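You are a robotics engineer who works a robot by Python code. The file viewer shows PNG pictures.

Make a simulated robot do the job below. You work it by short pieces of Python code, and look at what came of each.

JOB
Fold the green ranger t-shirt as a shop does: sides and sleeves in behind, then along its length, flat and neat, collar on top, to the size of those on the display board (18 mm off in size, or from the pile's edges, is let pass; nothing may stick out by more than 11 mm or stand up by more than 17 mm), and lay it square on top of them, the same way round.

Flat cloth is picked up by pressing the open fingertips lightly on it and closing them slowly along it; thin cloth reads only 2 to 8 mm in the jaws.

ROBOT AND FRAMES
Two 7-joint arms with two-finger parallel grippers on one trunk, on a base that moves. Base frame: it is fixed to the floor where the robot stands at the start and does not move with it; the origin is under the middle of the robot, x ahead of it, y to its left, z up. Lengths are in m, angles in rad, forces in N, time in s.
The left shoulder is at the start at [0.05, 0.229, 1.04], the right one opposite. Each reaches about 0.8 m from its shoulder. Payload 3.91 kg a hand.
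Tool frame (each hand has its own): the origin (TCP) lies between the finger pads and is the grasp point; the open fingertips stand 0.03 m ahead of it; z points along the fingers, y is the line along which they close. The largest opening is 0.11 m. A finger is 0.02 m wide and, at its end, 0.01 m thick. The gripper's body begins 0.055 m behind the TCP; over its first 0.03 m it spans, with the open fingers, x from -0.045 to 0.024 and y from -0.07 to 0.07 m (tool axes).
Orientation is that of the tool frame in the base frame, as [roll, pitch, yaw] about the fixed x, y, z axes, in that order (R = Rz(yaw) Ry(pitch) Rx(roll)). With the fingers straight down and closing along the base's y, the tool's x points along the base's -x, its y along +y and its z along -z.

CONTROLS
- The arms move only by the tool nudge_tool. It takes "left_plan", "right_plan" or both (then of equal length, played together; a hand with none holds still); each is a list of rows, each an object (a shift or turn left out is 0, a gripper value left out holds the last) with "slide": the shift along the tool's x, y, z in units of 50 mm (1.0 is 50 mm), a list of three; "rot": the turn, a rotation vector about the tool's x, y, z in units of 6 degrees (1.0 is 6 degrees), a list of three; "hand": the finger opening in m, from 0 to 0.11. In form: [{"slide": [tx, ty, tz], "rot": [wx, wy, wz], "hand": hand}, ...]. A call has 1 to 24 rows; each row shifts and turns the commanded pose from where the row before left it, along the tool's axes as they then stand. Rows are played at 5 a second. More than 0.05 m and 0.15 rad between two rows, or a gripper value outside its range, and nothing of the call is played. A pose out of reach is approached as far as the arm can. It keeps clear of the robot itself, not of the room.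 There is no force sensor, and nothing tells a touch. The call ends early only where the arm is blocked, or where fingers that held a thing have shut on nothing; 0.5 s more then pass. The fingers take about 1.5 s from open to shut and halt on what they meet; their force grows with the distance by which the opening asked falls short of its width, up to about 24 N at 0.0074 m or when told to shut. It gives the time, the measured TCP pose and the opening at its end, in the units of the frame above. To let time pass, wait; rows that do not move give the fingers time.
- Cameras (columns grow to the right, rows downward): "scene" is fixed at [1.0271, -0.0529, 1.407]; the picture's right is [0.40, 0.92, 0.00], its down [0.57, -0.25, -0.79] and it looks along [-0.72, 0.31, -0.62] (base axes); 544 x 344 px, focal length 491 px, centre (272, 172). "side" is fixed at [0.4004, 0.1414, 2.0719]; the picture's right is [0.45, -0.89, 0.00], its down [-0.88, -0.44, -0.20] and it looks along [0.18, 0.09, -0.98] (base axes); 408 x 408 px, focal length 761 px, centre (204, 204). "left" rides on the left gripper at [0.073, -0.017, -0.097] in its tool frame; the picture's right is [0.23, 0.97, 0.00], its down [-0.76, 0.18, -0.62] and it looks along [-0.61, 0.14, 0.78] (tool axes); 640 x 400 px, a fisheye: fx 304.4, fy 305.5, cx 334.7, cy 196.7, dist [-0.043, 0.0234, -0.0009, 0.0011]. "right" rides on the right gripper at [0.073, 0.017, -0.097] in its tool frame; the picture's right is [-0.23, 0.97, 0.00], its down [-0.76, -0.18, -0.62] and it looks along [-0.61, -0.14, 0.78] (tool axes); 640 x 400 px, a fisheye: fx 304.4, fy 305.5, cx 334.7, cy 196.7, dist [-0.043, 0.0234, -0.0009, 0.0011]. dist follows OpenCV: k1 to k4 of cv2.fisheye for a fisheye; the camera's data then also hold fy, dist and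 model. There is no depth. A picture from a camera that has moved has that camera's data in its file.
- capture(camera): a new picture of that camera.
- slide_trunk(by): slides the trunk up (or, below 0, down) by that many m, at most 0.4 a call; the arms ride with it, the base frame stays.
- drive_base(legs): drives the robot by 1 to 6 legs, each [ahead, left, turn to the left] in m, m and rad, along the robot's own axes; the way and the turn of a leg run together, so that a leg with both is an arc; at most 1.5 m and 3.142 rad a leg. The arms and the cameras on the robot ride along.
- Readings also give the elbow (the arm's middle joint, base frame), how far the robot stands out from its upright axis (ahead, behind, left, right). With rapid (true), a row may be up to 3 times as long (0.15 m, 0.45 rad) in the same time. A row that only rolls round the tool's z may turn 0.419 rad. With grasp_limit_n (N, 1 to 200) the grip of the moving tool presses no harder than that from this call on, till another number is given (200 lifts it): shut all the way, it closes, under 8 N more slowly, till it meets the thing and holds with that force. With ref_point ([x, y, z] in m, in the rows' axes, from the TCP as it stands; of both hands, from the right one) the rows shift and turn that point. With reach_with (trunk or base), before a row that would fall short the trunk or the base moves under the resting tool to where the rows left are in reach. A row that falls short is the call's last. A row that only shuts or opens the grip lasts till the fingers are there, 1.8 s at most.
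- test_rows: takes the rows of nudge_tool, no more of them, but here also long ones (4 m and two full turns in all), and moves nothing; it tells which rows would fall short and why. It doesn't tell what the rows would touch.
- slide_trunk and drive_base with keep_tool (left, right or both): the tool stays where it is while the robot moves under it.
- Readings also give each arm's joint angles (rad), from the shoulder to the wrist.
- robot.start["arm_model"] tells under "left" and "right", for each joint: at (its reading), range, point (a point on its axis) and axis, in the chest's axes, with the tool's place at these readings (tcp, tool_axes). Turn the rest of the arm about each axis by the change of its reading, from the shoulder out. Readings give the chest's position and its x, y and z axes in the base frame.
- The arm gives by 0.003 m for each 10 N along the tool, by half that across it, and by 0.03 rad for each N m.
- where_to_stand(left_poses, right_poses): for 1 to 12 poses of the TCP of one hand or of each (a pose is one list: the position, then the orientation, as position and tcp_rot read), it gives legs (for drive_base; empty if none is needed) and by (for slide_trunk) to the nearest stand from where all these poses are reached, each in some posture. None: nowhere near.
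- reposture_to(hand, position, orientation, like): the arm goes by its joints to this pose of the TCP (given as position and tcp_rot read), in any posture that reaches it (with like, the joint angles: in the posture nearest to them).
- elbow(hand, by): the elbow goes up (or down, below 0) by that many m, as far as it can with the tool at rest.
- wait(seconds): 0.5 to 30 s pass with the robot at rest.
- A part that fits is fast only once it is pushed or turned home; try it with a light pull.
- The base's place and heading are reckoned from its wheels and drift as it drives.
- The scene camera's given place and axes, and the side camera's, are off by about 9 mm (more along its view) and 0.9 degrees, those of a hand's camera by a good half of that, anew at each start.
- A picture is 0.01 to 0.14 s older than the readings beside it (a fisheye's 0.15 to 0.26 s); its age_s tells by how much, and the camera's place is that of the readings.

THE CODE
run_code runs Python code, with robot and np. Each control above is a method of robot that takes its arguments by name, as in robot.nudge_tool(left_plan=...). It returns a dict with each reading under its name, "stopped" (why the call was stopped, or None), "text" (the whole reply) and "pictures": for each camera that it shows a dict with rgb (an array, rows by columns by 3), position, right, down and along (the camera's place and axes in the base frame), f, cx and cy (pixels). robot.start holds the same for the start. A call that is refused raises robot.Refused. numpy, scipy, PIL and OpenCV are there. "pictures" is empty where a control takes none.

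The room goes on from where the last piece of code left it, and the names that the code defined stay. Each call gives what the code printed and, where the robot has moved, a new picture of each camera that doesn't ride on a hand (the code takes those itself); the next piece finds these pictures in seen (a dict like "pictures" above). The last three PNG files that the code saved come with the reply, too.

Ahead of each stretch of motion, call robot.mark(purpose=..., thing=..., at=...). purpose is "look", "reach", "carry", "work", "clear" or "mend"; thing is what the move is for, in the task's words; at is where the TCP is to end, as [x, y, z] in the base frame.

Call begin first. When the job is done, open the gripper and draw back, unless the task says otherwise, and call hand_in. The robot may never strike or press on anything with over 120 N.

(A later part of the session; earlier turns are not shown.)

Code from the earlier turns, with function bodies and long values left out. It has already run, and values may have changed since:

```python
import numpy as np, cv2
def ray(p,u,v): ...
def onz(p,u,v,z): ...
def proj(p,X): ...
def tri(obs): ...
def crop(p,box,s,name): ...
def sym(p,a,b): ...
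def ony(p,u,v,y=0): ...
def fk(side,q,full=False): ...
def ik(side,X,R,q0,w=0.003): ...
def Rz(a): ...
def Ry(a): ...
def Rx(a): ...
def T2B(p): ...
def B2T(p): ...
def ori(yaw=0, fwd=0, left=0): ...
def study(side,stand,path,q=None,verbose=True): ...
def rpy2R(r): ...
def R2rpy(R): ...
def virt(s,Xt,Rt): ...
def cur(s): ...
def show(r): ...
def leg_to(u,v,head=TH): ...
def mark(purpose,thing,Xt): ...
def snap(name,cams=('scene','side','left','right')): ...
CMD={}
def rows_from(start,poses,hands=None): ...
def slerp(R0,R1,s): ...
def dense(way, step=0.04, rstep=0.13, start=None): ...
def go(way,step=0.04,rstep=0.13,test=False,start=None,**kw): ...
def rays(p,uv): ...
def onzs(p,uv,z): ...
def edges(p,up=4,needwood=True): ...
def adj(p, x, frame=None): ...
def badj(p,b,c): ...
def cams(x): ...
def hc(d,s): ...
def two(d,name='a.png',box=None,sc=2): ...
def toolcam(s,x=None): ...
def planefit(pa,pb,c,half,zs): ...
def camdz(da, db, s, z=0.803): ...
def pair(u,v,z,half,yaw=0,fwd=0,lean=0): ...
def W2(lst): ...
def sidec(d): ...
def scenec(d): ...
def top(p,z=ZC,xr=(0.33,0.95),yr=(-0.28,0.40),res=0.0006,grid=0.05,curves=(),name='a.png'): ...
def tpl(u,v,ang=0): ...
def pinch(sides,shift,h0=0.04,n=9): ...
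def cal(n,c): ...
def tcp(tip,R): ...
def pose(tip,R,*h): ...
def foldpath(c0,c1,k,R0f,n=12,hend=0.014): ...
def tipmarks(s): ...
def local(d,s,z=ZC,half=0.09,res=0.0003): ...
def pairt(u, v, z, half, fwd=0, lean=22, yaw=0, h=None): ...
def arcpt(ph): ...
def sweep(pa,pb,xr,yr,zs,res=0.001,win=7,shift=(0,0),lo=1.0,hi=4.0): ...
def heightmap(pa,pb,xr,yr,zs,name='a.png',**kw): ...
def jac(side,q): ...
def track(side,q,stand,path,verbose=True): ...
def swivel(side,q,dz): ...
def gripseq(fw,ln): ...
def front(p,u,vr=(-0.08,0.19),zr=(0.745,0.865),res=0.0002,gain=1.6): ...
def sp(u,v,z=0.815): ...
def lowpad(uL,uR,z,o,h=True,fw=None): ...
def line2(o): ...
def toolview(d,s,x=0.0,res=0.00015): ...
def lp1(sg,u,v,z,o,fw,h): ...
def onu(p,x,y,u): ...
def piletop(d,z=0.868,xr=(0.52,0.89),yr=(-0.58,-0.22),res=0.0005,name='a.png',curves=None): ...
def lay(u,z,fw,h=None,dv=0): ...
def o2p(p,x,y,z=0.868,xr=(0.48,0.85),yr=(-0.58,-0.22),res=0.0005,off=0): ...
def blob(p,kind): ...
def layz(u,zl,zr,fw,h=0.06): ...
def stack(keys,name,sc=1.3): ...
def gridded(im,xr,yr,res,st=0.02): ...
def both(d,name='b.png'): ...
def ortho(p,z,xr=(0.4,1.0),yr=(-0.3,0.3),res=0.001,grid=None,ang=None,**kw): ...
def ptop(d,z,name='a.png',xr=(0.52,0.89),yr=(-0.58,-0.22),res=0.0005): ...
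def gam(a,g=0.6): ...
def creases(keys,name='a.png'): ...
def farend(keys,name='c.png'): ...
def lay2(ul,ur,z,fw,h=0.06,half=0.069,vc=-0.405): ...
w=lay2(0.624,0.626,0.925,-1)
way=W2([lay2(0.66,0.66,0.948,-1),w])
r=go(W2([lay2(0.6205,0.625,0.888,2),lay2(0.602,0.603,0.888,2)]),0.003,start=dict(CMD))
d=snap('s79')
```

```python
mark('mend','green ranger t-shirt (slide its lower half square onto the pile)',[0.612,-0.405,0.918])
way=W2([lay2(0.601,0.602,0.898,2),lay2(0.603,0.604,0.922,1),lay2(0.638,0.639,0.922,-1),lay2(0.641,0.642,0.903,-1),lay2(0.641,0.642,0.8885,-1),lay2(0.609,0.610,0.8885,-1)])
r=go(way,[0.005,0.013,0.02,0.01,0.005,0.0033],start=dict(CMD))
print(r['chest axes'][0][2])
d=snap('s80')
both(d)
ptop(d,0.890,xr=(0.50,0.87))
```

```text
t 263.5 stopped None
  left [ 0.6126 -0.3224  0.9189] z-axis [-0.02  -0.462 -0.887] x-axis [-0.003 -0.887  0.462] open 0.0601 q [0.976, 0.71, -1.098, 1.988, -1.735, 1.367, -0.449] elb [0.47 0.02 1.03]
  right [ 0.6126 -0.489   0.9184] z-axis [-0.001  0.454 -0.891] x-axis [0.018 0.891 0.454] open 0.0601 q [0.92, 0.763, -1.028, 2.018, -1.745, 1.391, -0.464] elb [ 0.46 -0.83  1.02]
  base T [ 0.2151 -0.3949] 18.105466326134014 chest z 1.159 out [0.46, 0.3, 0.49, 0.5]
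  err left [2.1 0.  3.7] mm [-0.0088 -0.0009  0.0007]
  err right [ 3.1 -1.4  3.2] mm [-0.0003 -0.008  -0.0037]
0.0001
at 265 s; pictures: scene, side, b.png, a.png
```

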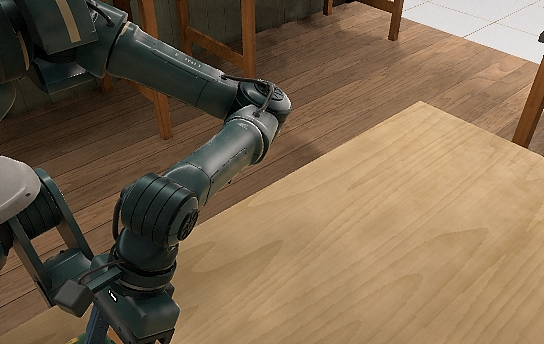

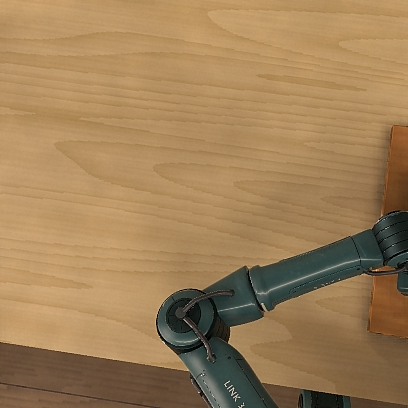

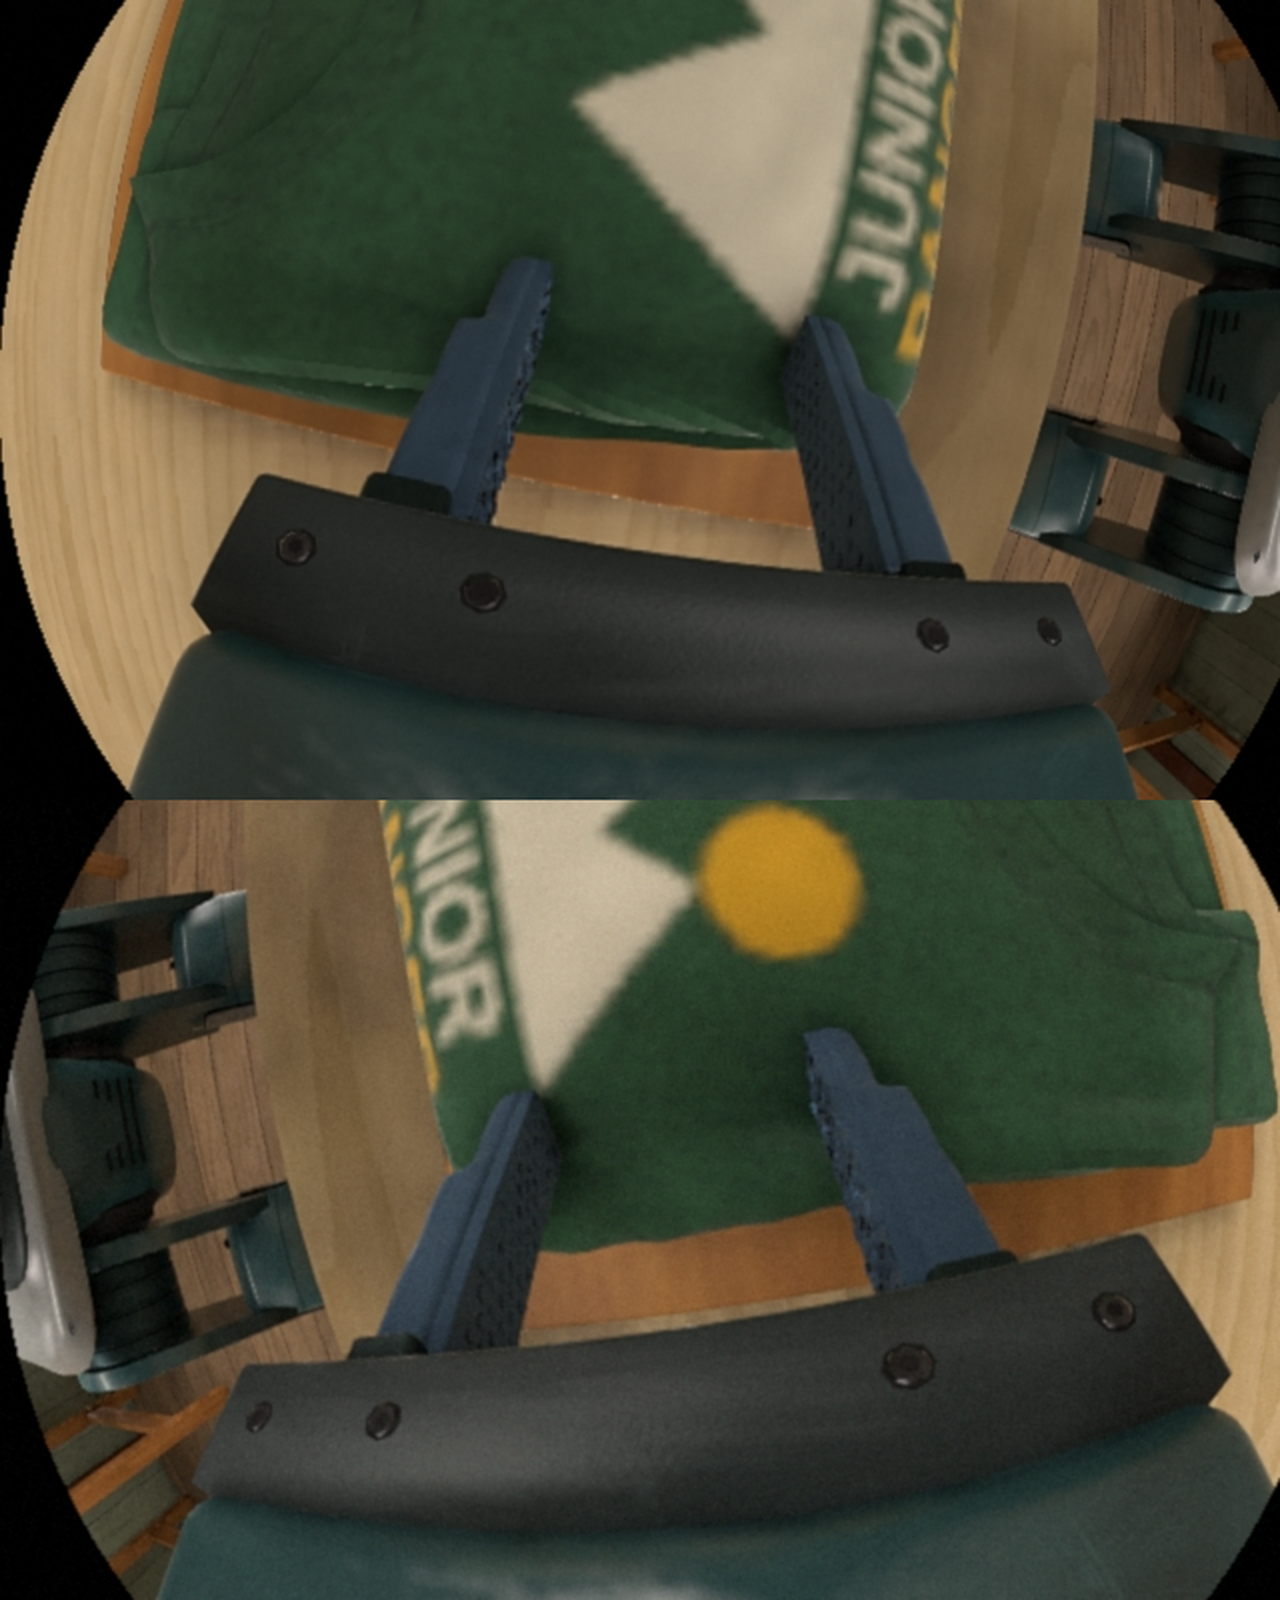

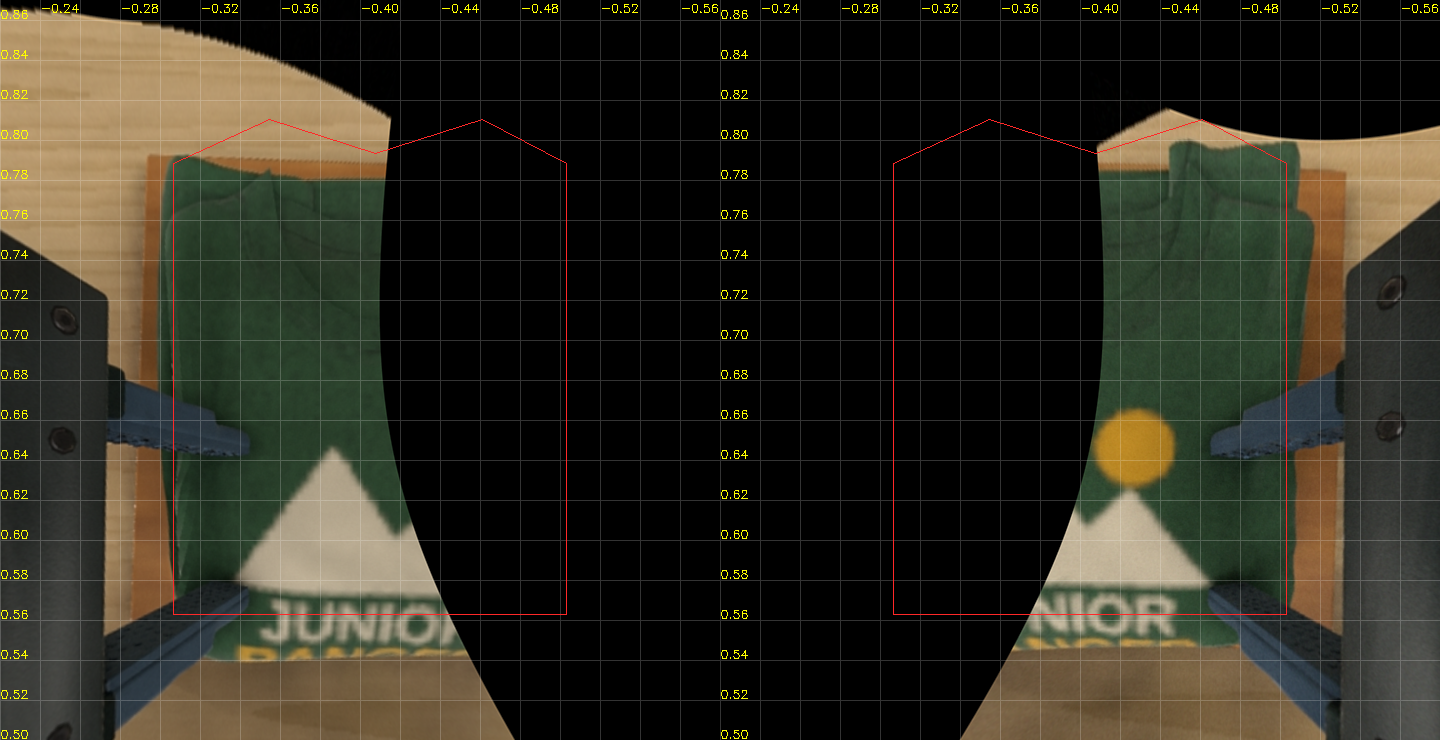

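```python
way=W2([lay2(0.611,0.612,0.898,-1),lay2(0.612,0.613,0.918,-1),lay2(0.627,0.633,0.916,-1),lay2(0.627,0.633,0.901,-1),lay2(0.627,0.633,0.8885,-1),lay2(0.610,0.610,0.8885,-1)])
r=go(way,[0.005,0.011,0.02,0.01,0.005,0.0033],start=dict(CMD))
print(r['chest axes'][0][2])
d=snap('s81')
both(d)
ptop(d,0.890,xr=(0.50,0.87))
```

```text
t 269.0 stopped None
  left [ 0.613  -0.3222  0.9191] z-axis [-0.019 -0.46  -0.888] x-axis [-0.003 -0.888  0.46 ] open 0.0601 q [0.977, 0.709, -1.098, 1.986, -1.735, 1.368, -0.45] elb [0.47 0.02 1.03]
  right [ 0.6117 -0.4892  0.9184] z-axis [-0.001  0.454 -0.891] x-axis [0.018 0.891 0.454] open 0.0601 q [0.918, 0.766, -1.028, 2.023, -1.745, 1.391, -0.463] elb [ 0.46 -0.83  1.02]
  base T [ 0.2151 -0.3949] 18.105466326134014 chest z 1.159 out [0.46, 0.3, 0.49, 0.5]
  err left [1.6 0.2 3.9] mm [-0.0068 -0.0018  0.0011]
  err right [ 2.2 -1.6  3.2] mm [-0.0003 -0.008  -0.0037]
0.0002
at 269 s; pictures: scene, side, b.png, a.png
```

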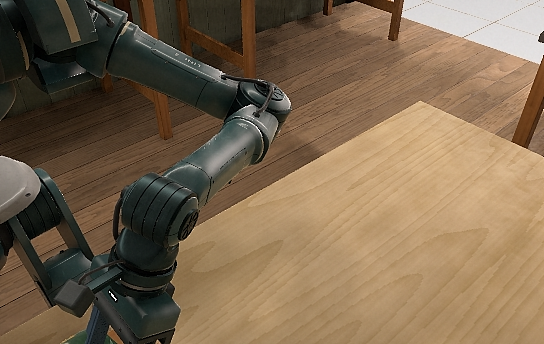

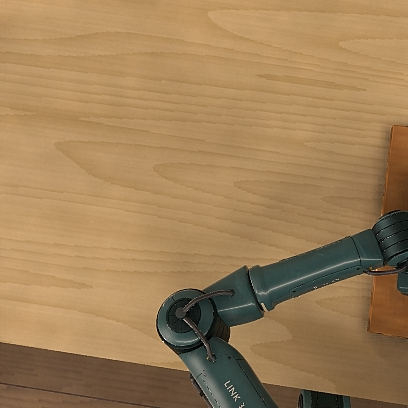

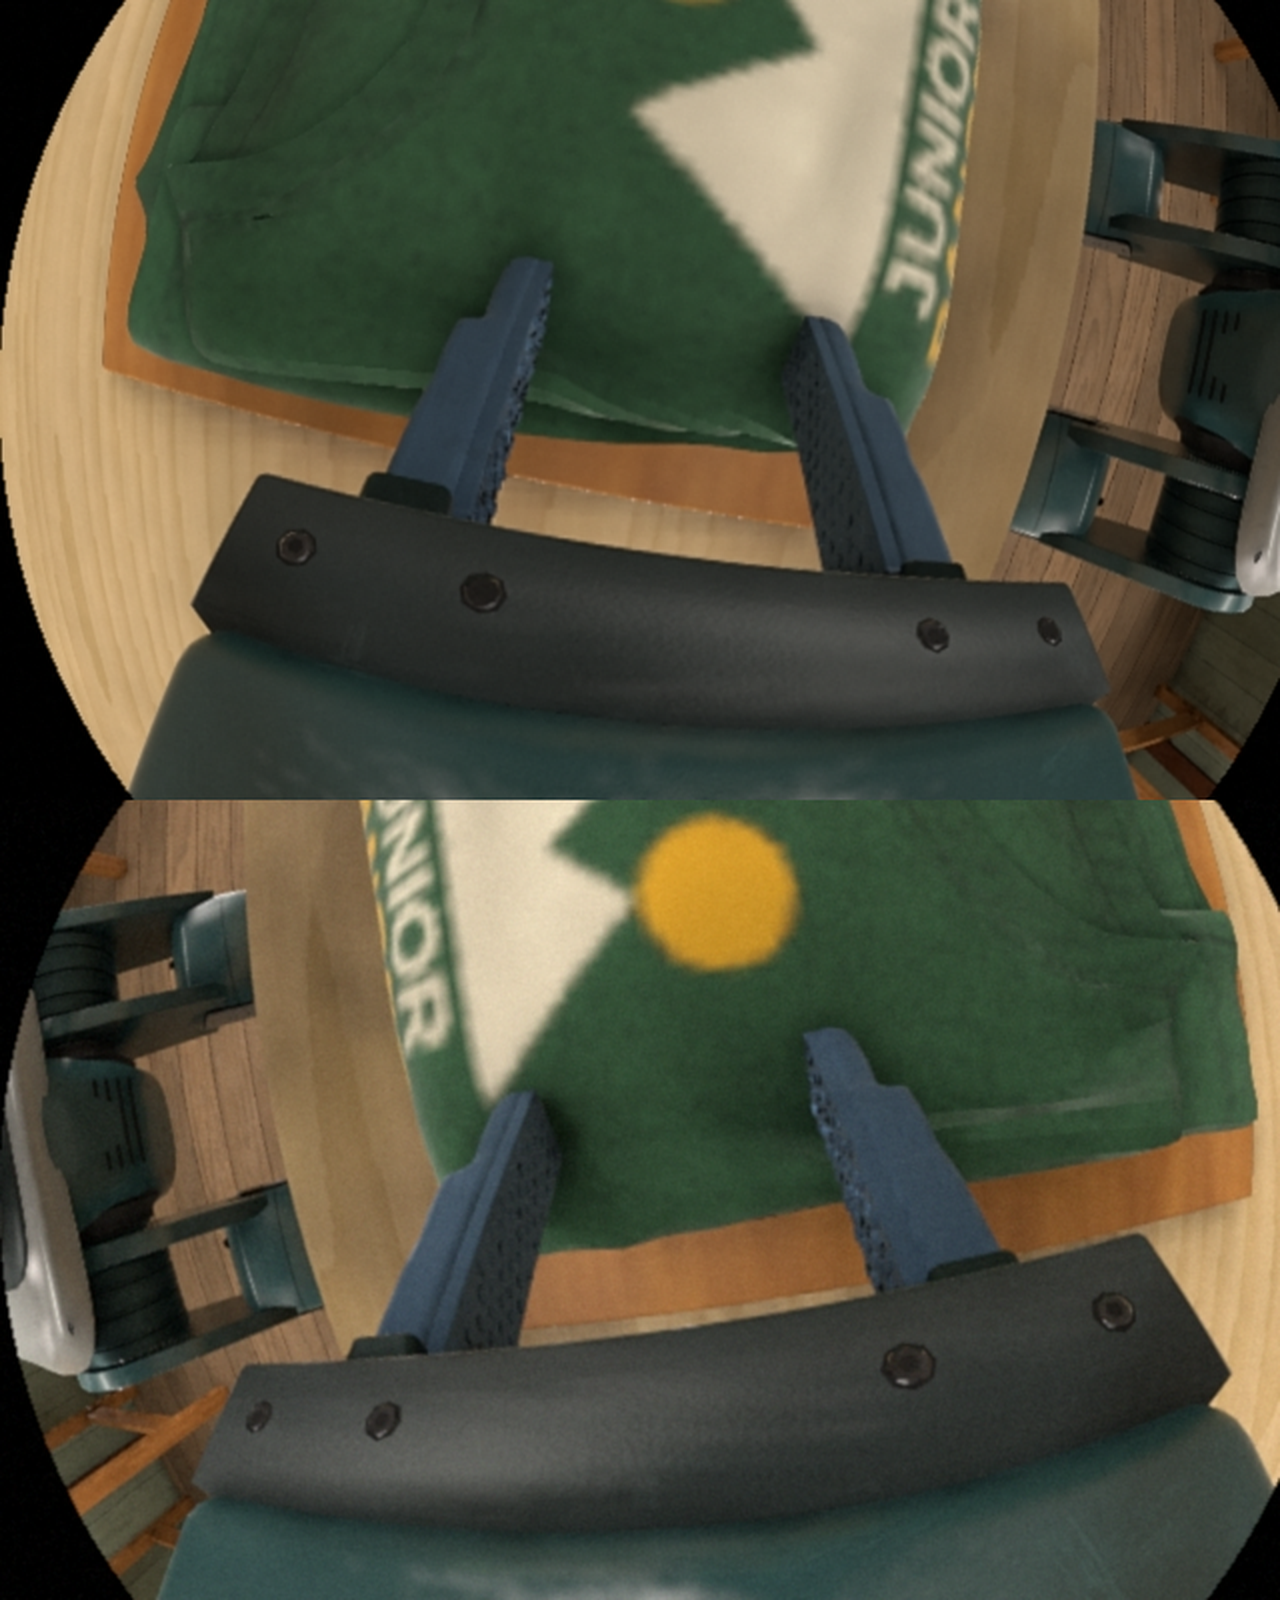

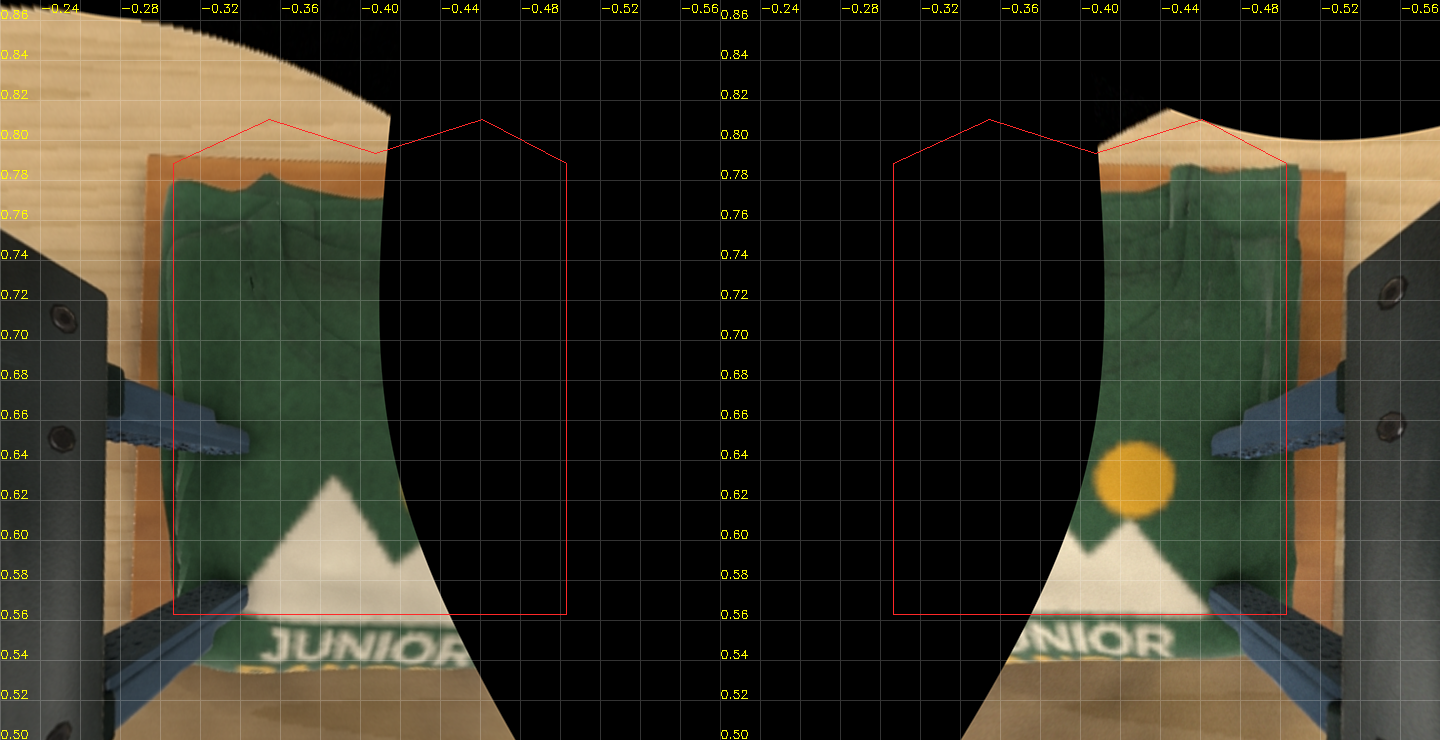

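```python
mark('mend','green ranger t-shirt (draw the top half over the hem)',[0.73,-0.405,0.92])
def lay3(u,z,fw,du=0.0): return lay2(u+0.001,u-0.001+du,z,fw,half=0.071)
way=W2([lay2(0.612,0.612,0.898,-1),lay2(0.613,0.613,0.922,-1),lay3(0.66,0.922,0),lay3(0.664,0.905,0),lay3(0.665,0.8932,0),lay3(0.700,0.8932,0)])
r=go(way,[0.005,0.013,0.025,0.01,0.005,0.004],start=dict(CMD))
print(r['chest axes'][0][2])
d=snap('s82')
both(d)
ptop(d,0.895,xr=(0.50,0.87))
farend(['s82'])
```

```text
t 273.4 stopped None
  left [ 0.7012 -0.3206  0.9203] z-axis [-0.016 -0.458 -0.889] x-axis [-0.008 -0.889  0.458] open 0.0598 q [1.072, 0.567, -1.087, 1.613, -1.679, 1.403, -0.677] elb [ 0.51 -0.01  1.04]
  right [ 0.6988 -0.4917  0.9207] z-axis [ 0.001  0.45  -0.893] x-axis [0.014 0.893 0.45 ] open 0.0598 q [1.025, 0.621, -1.026, 1.658, -1.7, 1.429, -0.675] elb [ 0.49 -0.79  1.03]
  base T [ 0.2151 -0.3949] 18.105466326134014 chest z 1.159 out [0.55, 0.3, 0.45, 0.47]
  err left [-0.8 -0.2  0.4] mm [-0.0047  0.0104 -0.0022]
  err right [ 0.8 -2.1  0.8] mm [-0.0042  0.005  -0.001 ]
0.0004
at 274 s; pictures: scene, side, b.png, a.png, c.png
```

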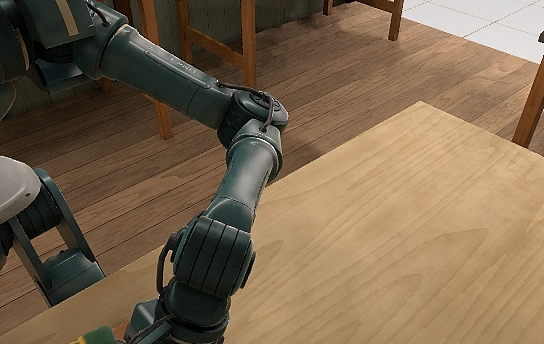

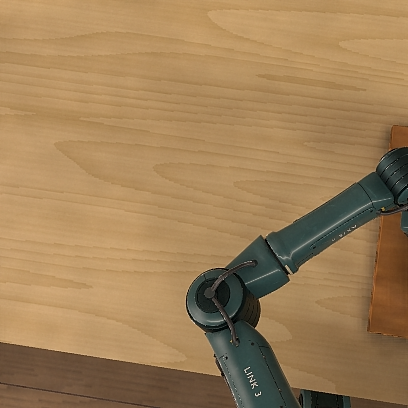

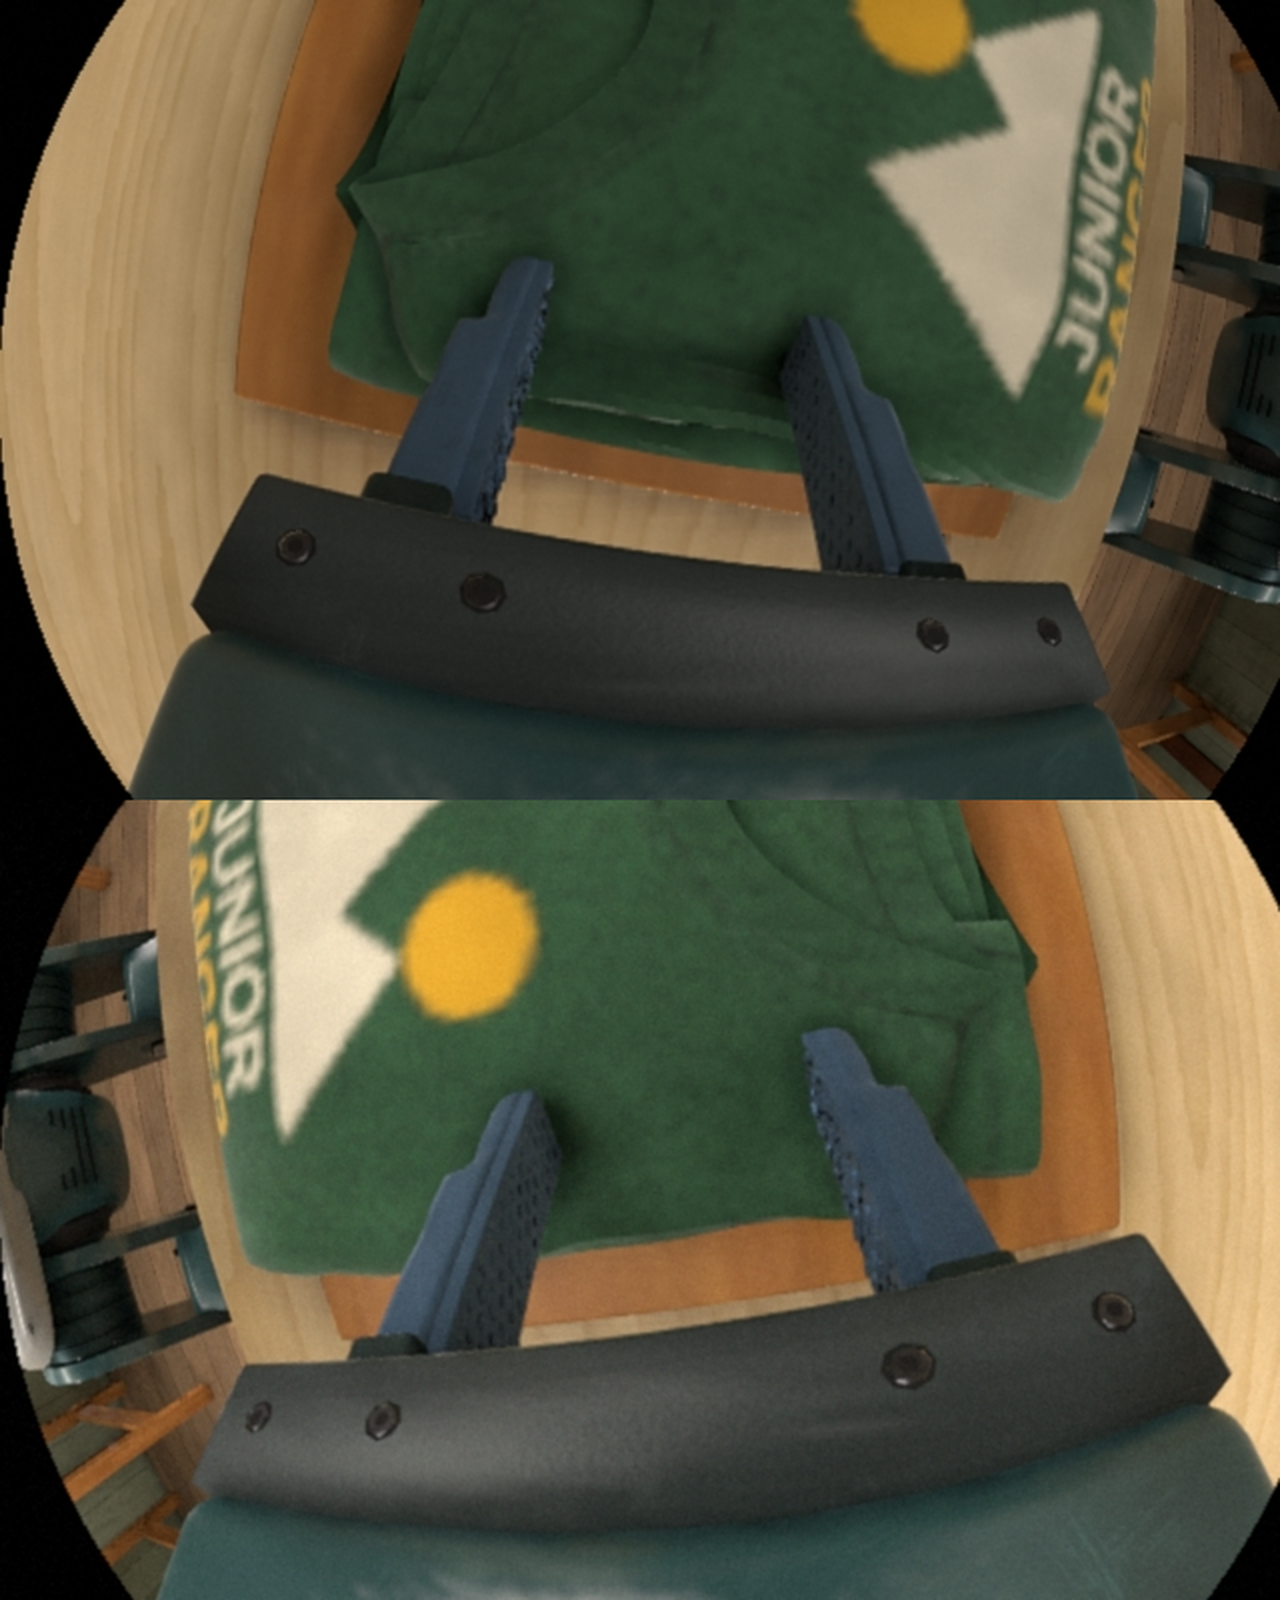

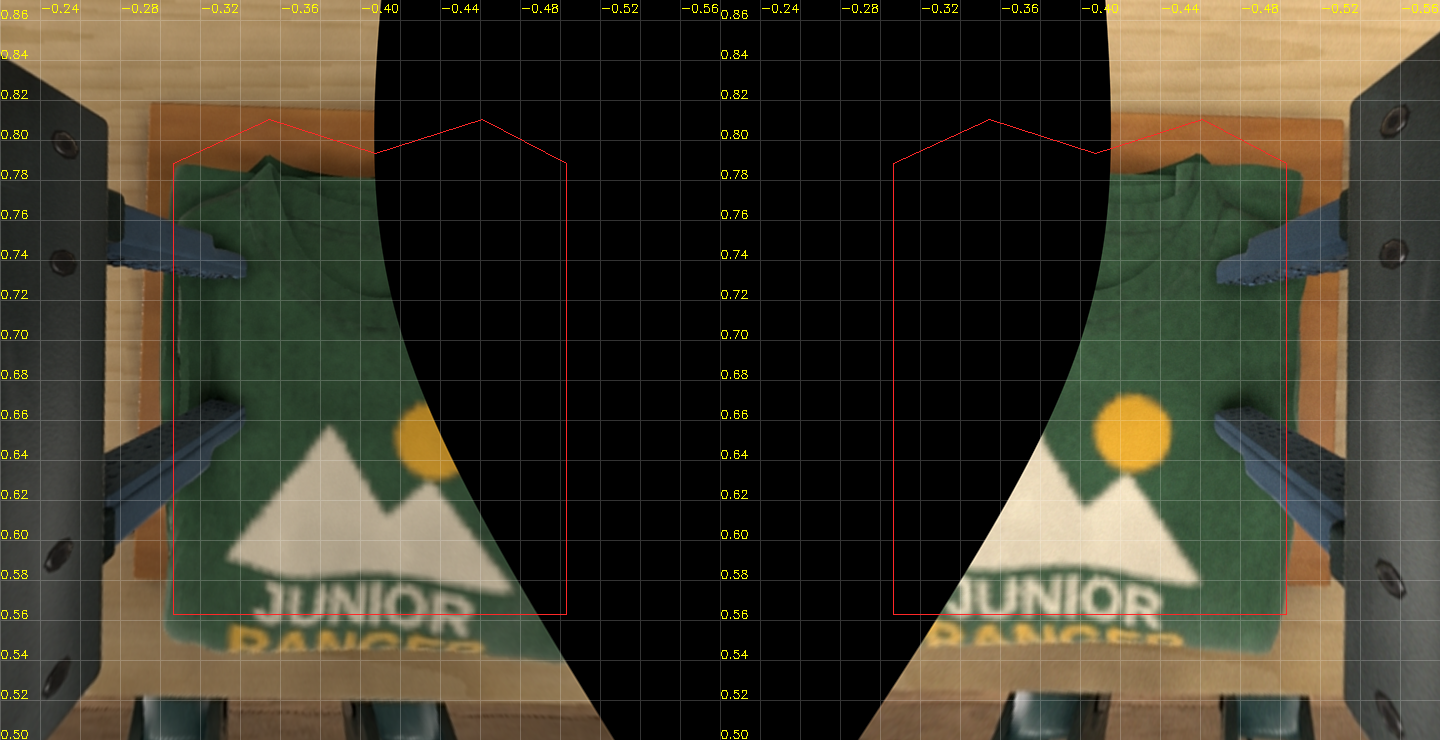

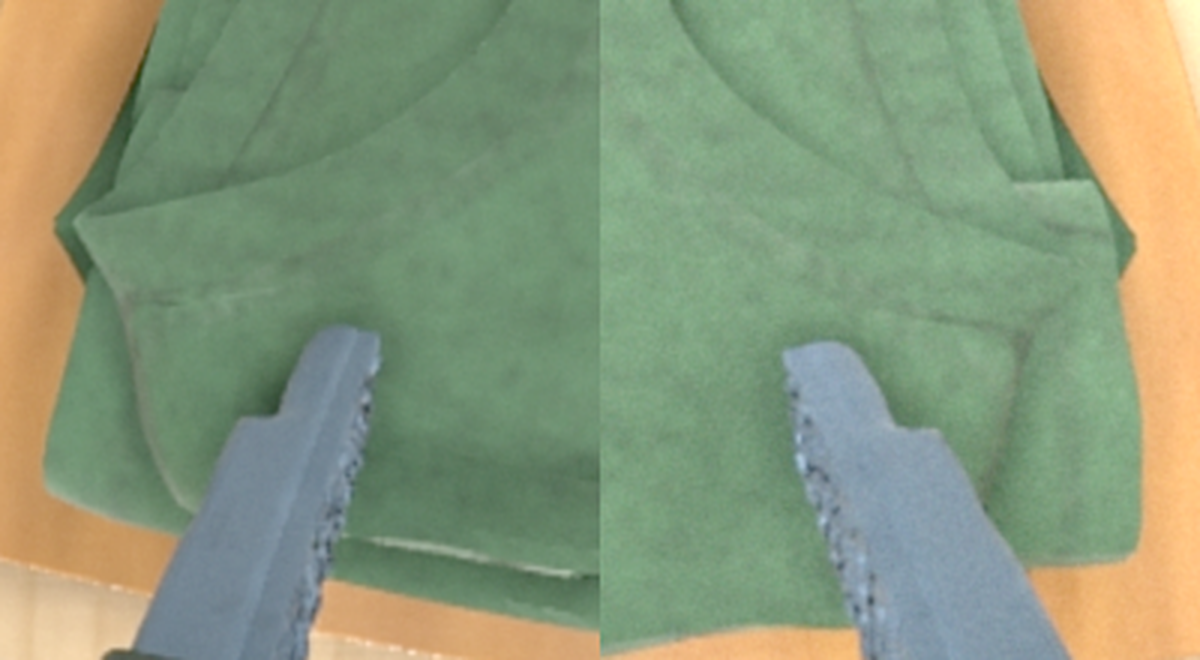

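```python
r=go(W2([lay3(0.720,0.893,-0.5,du=0.003)]),0.004,start=dict(CMD))
print(r['chest axes'][0][2])
d=snap('s83')
both(d)
ptop(d,0.895,xr=(0.50,0.87))
farend(['s82','s83'])
```

```text
t 275.2 stopped None
  left [ 0.7216 -0.3213  0.9203] z-axis [-0.022 -0.454 -0.891] x-axis [-0.005 -0.891  0.454] open 0.0598 q [1.101, 0.524, -1.091, 1.504, -1.667, 1.417, -0.733] elb [ 0.52 -0.03  1.04]
  right [ 0.7213 -0.4922  0.9205] z-axis [-0.005  0.452 -0.892] x-axis [0.017 0.892 0.452] open 0.0598 q [1.056, 0.574, -1.028, 1.541, -1.686, 1.443, -0.74] elb [ 0.5  -0.78  1.04]
  base T [ 0.2151 -0.3949] 18.105466326134014 chest z 1.159 out [0.57, 0.3, 0.44, 0.46]
  err left [-0.7 -0.9  0.6] mm [ 0.0003  0.0087 -0.0018]
  err right [ 0.1 -2.6  0.8] mm [-0.0022  0.0034 -0.0003]
0.0006
at 276 s; pictures: scene, side, b.png, a.png, c.png
```

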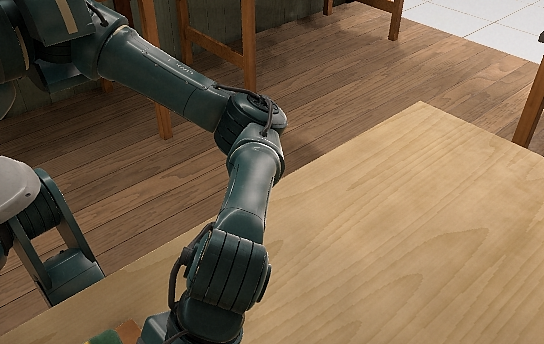

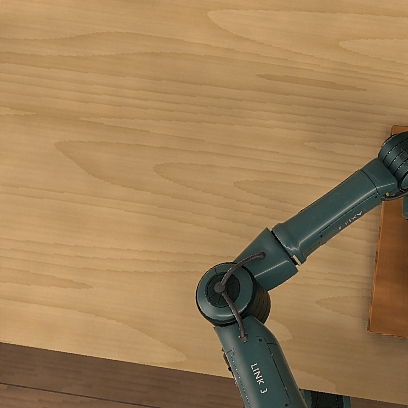

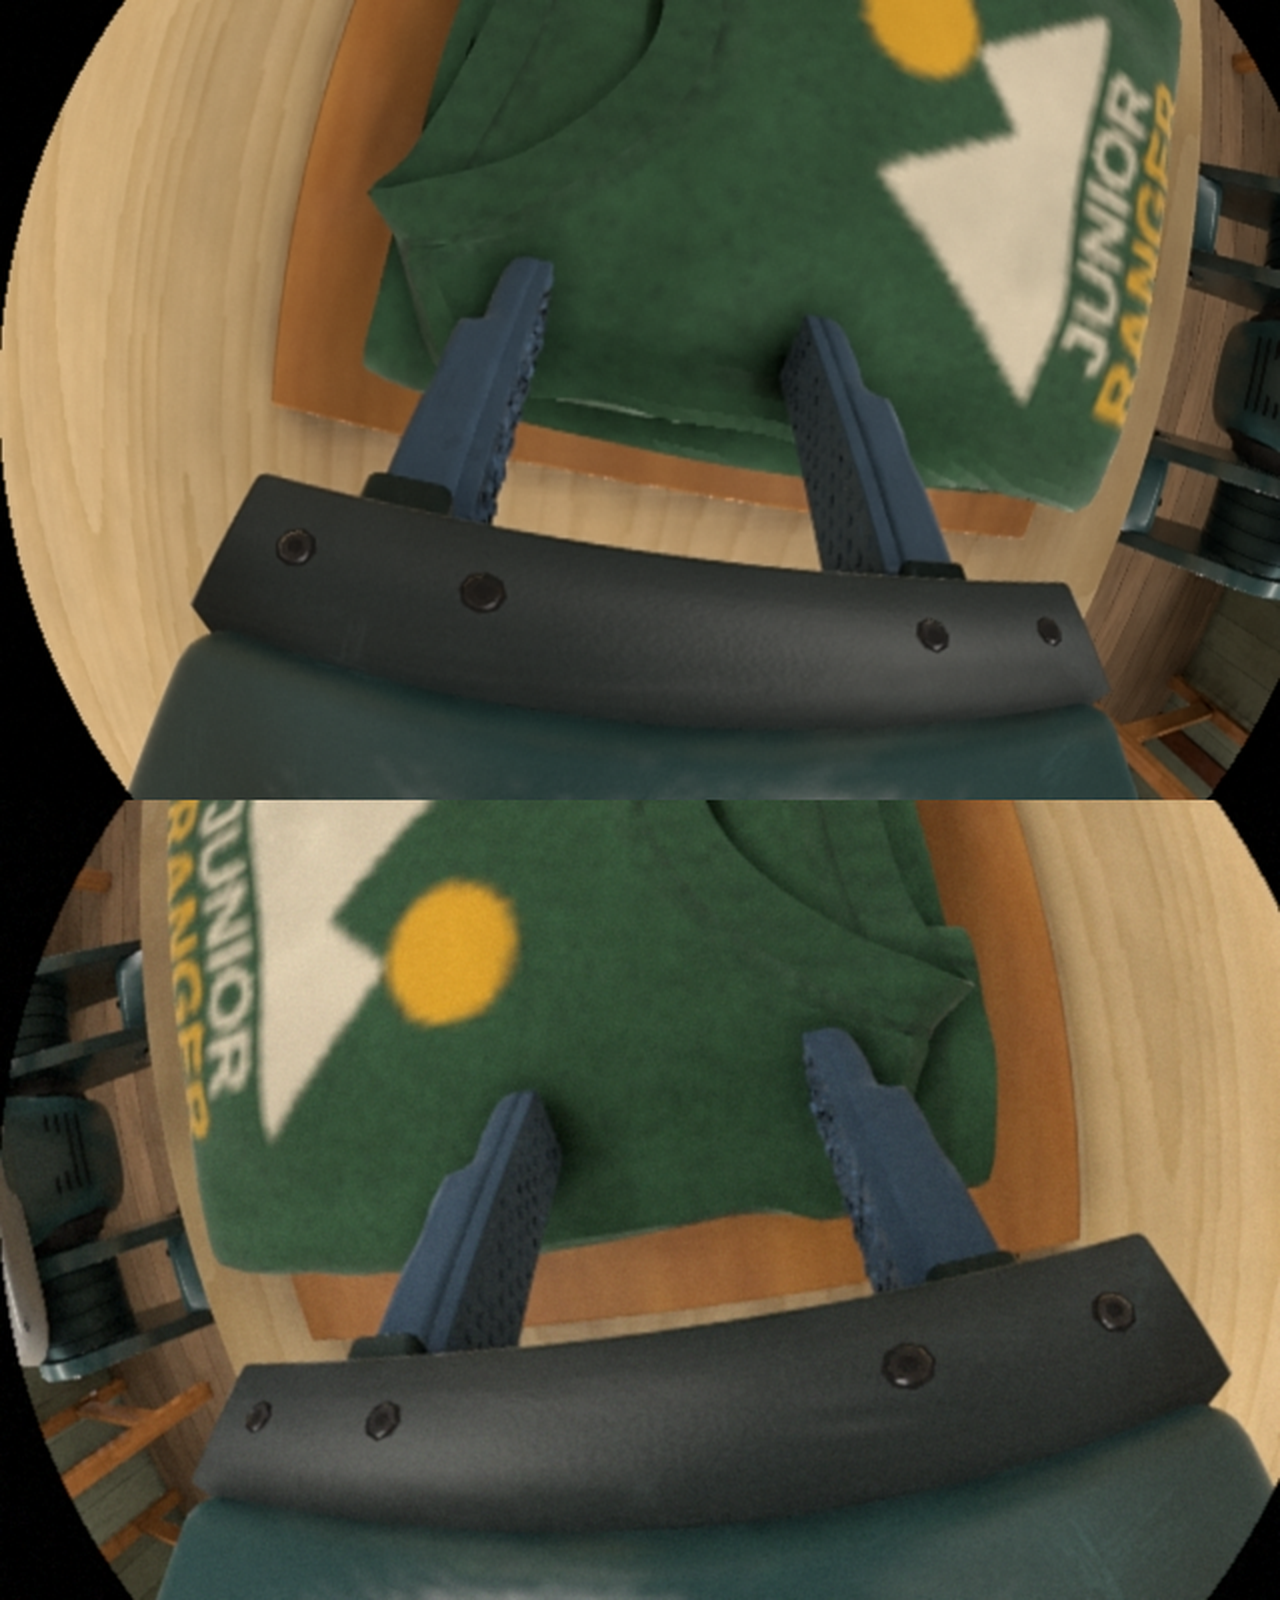

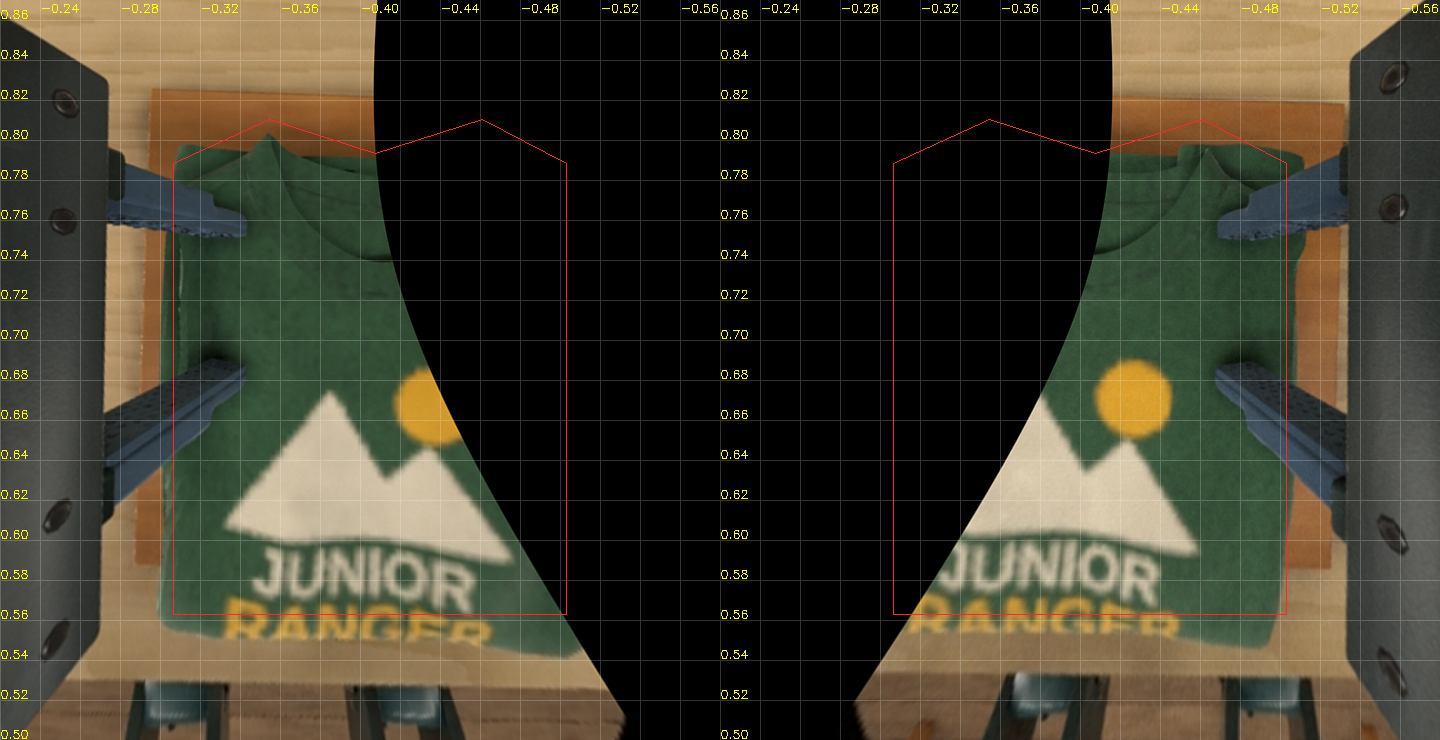

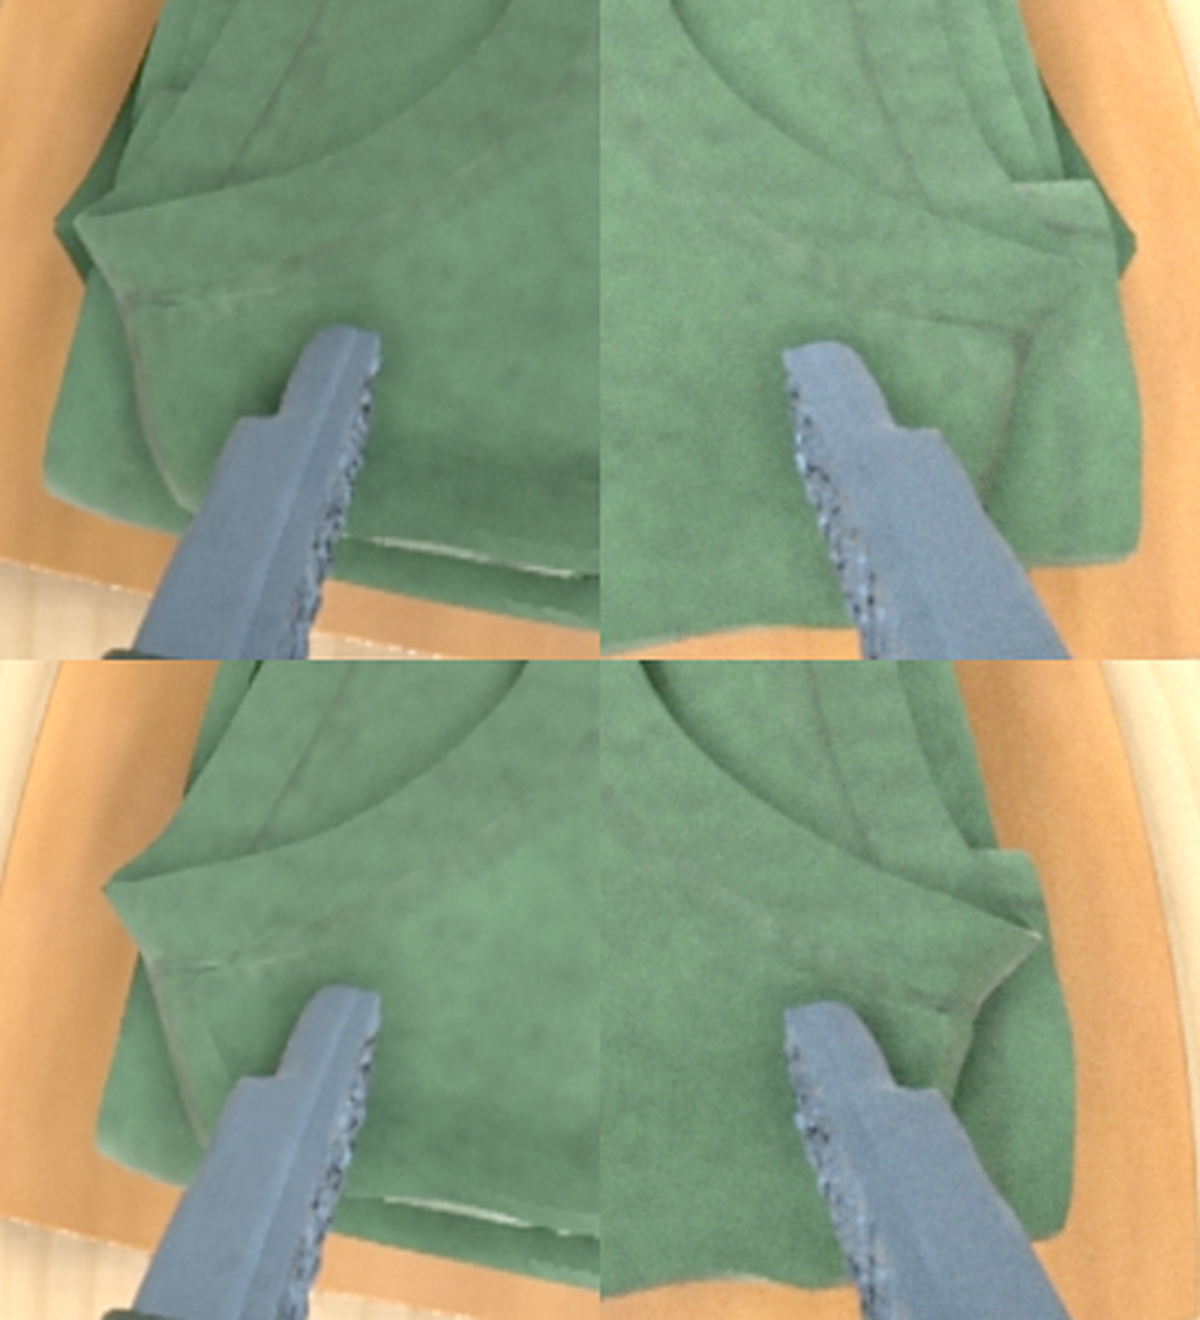

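```python
mark('mend','green ranger t-shirt (hold the hem, draw the shoulders over it)',[0.768,-0.406,0.92])
def lay4(ul,ur,zl,zr,fw,h,half=0.078,vc=-0.4055):
    a=pairt(ul,vc,zl,half,fw,22,-0.7,h); b=pairt(ur,vc,zr,half,fw,22,-0.7,h)
    return (a[0],b[1])
way=W2([lay3(0.719,0.90,-0.5,du=0.003),lay3(0.72,0.922,-1,du=0.003),lay4(0.768,0.768,0.925,0.925,-3,0.07)])
r=go(way,0.02,test=True)
if 'every row' in r['text']:
    r=go(way,[0.005,0.012,0.018],start=dict(CMD))
    d=snap('s84')
    both(d)
    ptop(d,0.892,xr=(0.50,0.87))
    ptop(d,0.892,name='c.png',xr=(0.70,0.85),yr=(-0.53,-0.28),res=0.0003)
```

```text
6 rows; every row is in reach
t 277.5 stopped None
  left [ 0.7709 -0.3162  0.9526] z-axis [-0.064 -0.377 -0.924] x-axis [ 0.01  -0.926  0.377] open 0.0698 q [1.258, 0.384, -1.11, 1.203, -1.635, 1.557, -0.833] elb [ 0.55 -0.07  1.08]
  right [ 0.7693 -0.4974  0.9529] z-axis [-0.047  0.371 -0.927] x-axis [0.034 0.928 0.37 ] open 0.0698 q [1.223, 0.442, -1.058, 1.255, -1.667, 1.585, -0.824] elb [ 0.54 -0.74  1.07]
  base T [ 0.2151 -0.3949] 18.105466326134014 chest z 1.159 out [0.62, 0.3, 0.4, 0.42]
  err left [ 0.4  0.  -0.2] mm [-0.0037  0.0112 -0.0026]
  err right [ 1.  -2.7  0.1] mm [-0.0043  0.004  -0.0018]
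at 277 s; pictures: scene, side, b.png, a.png, c.png
```

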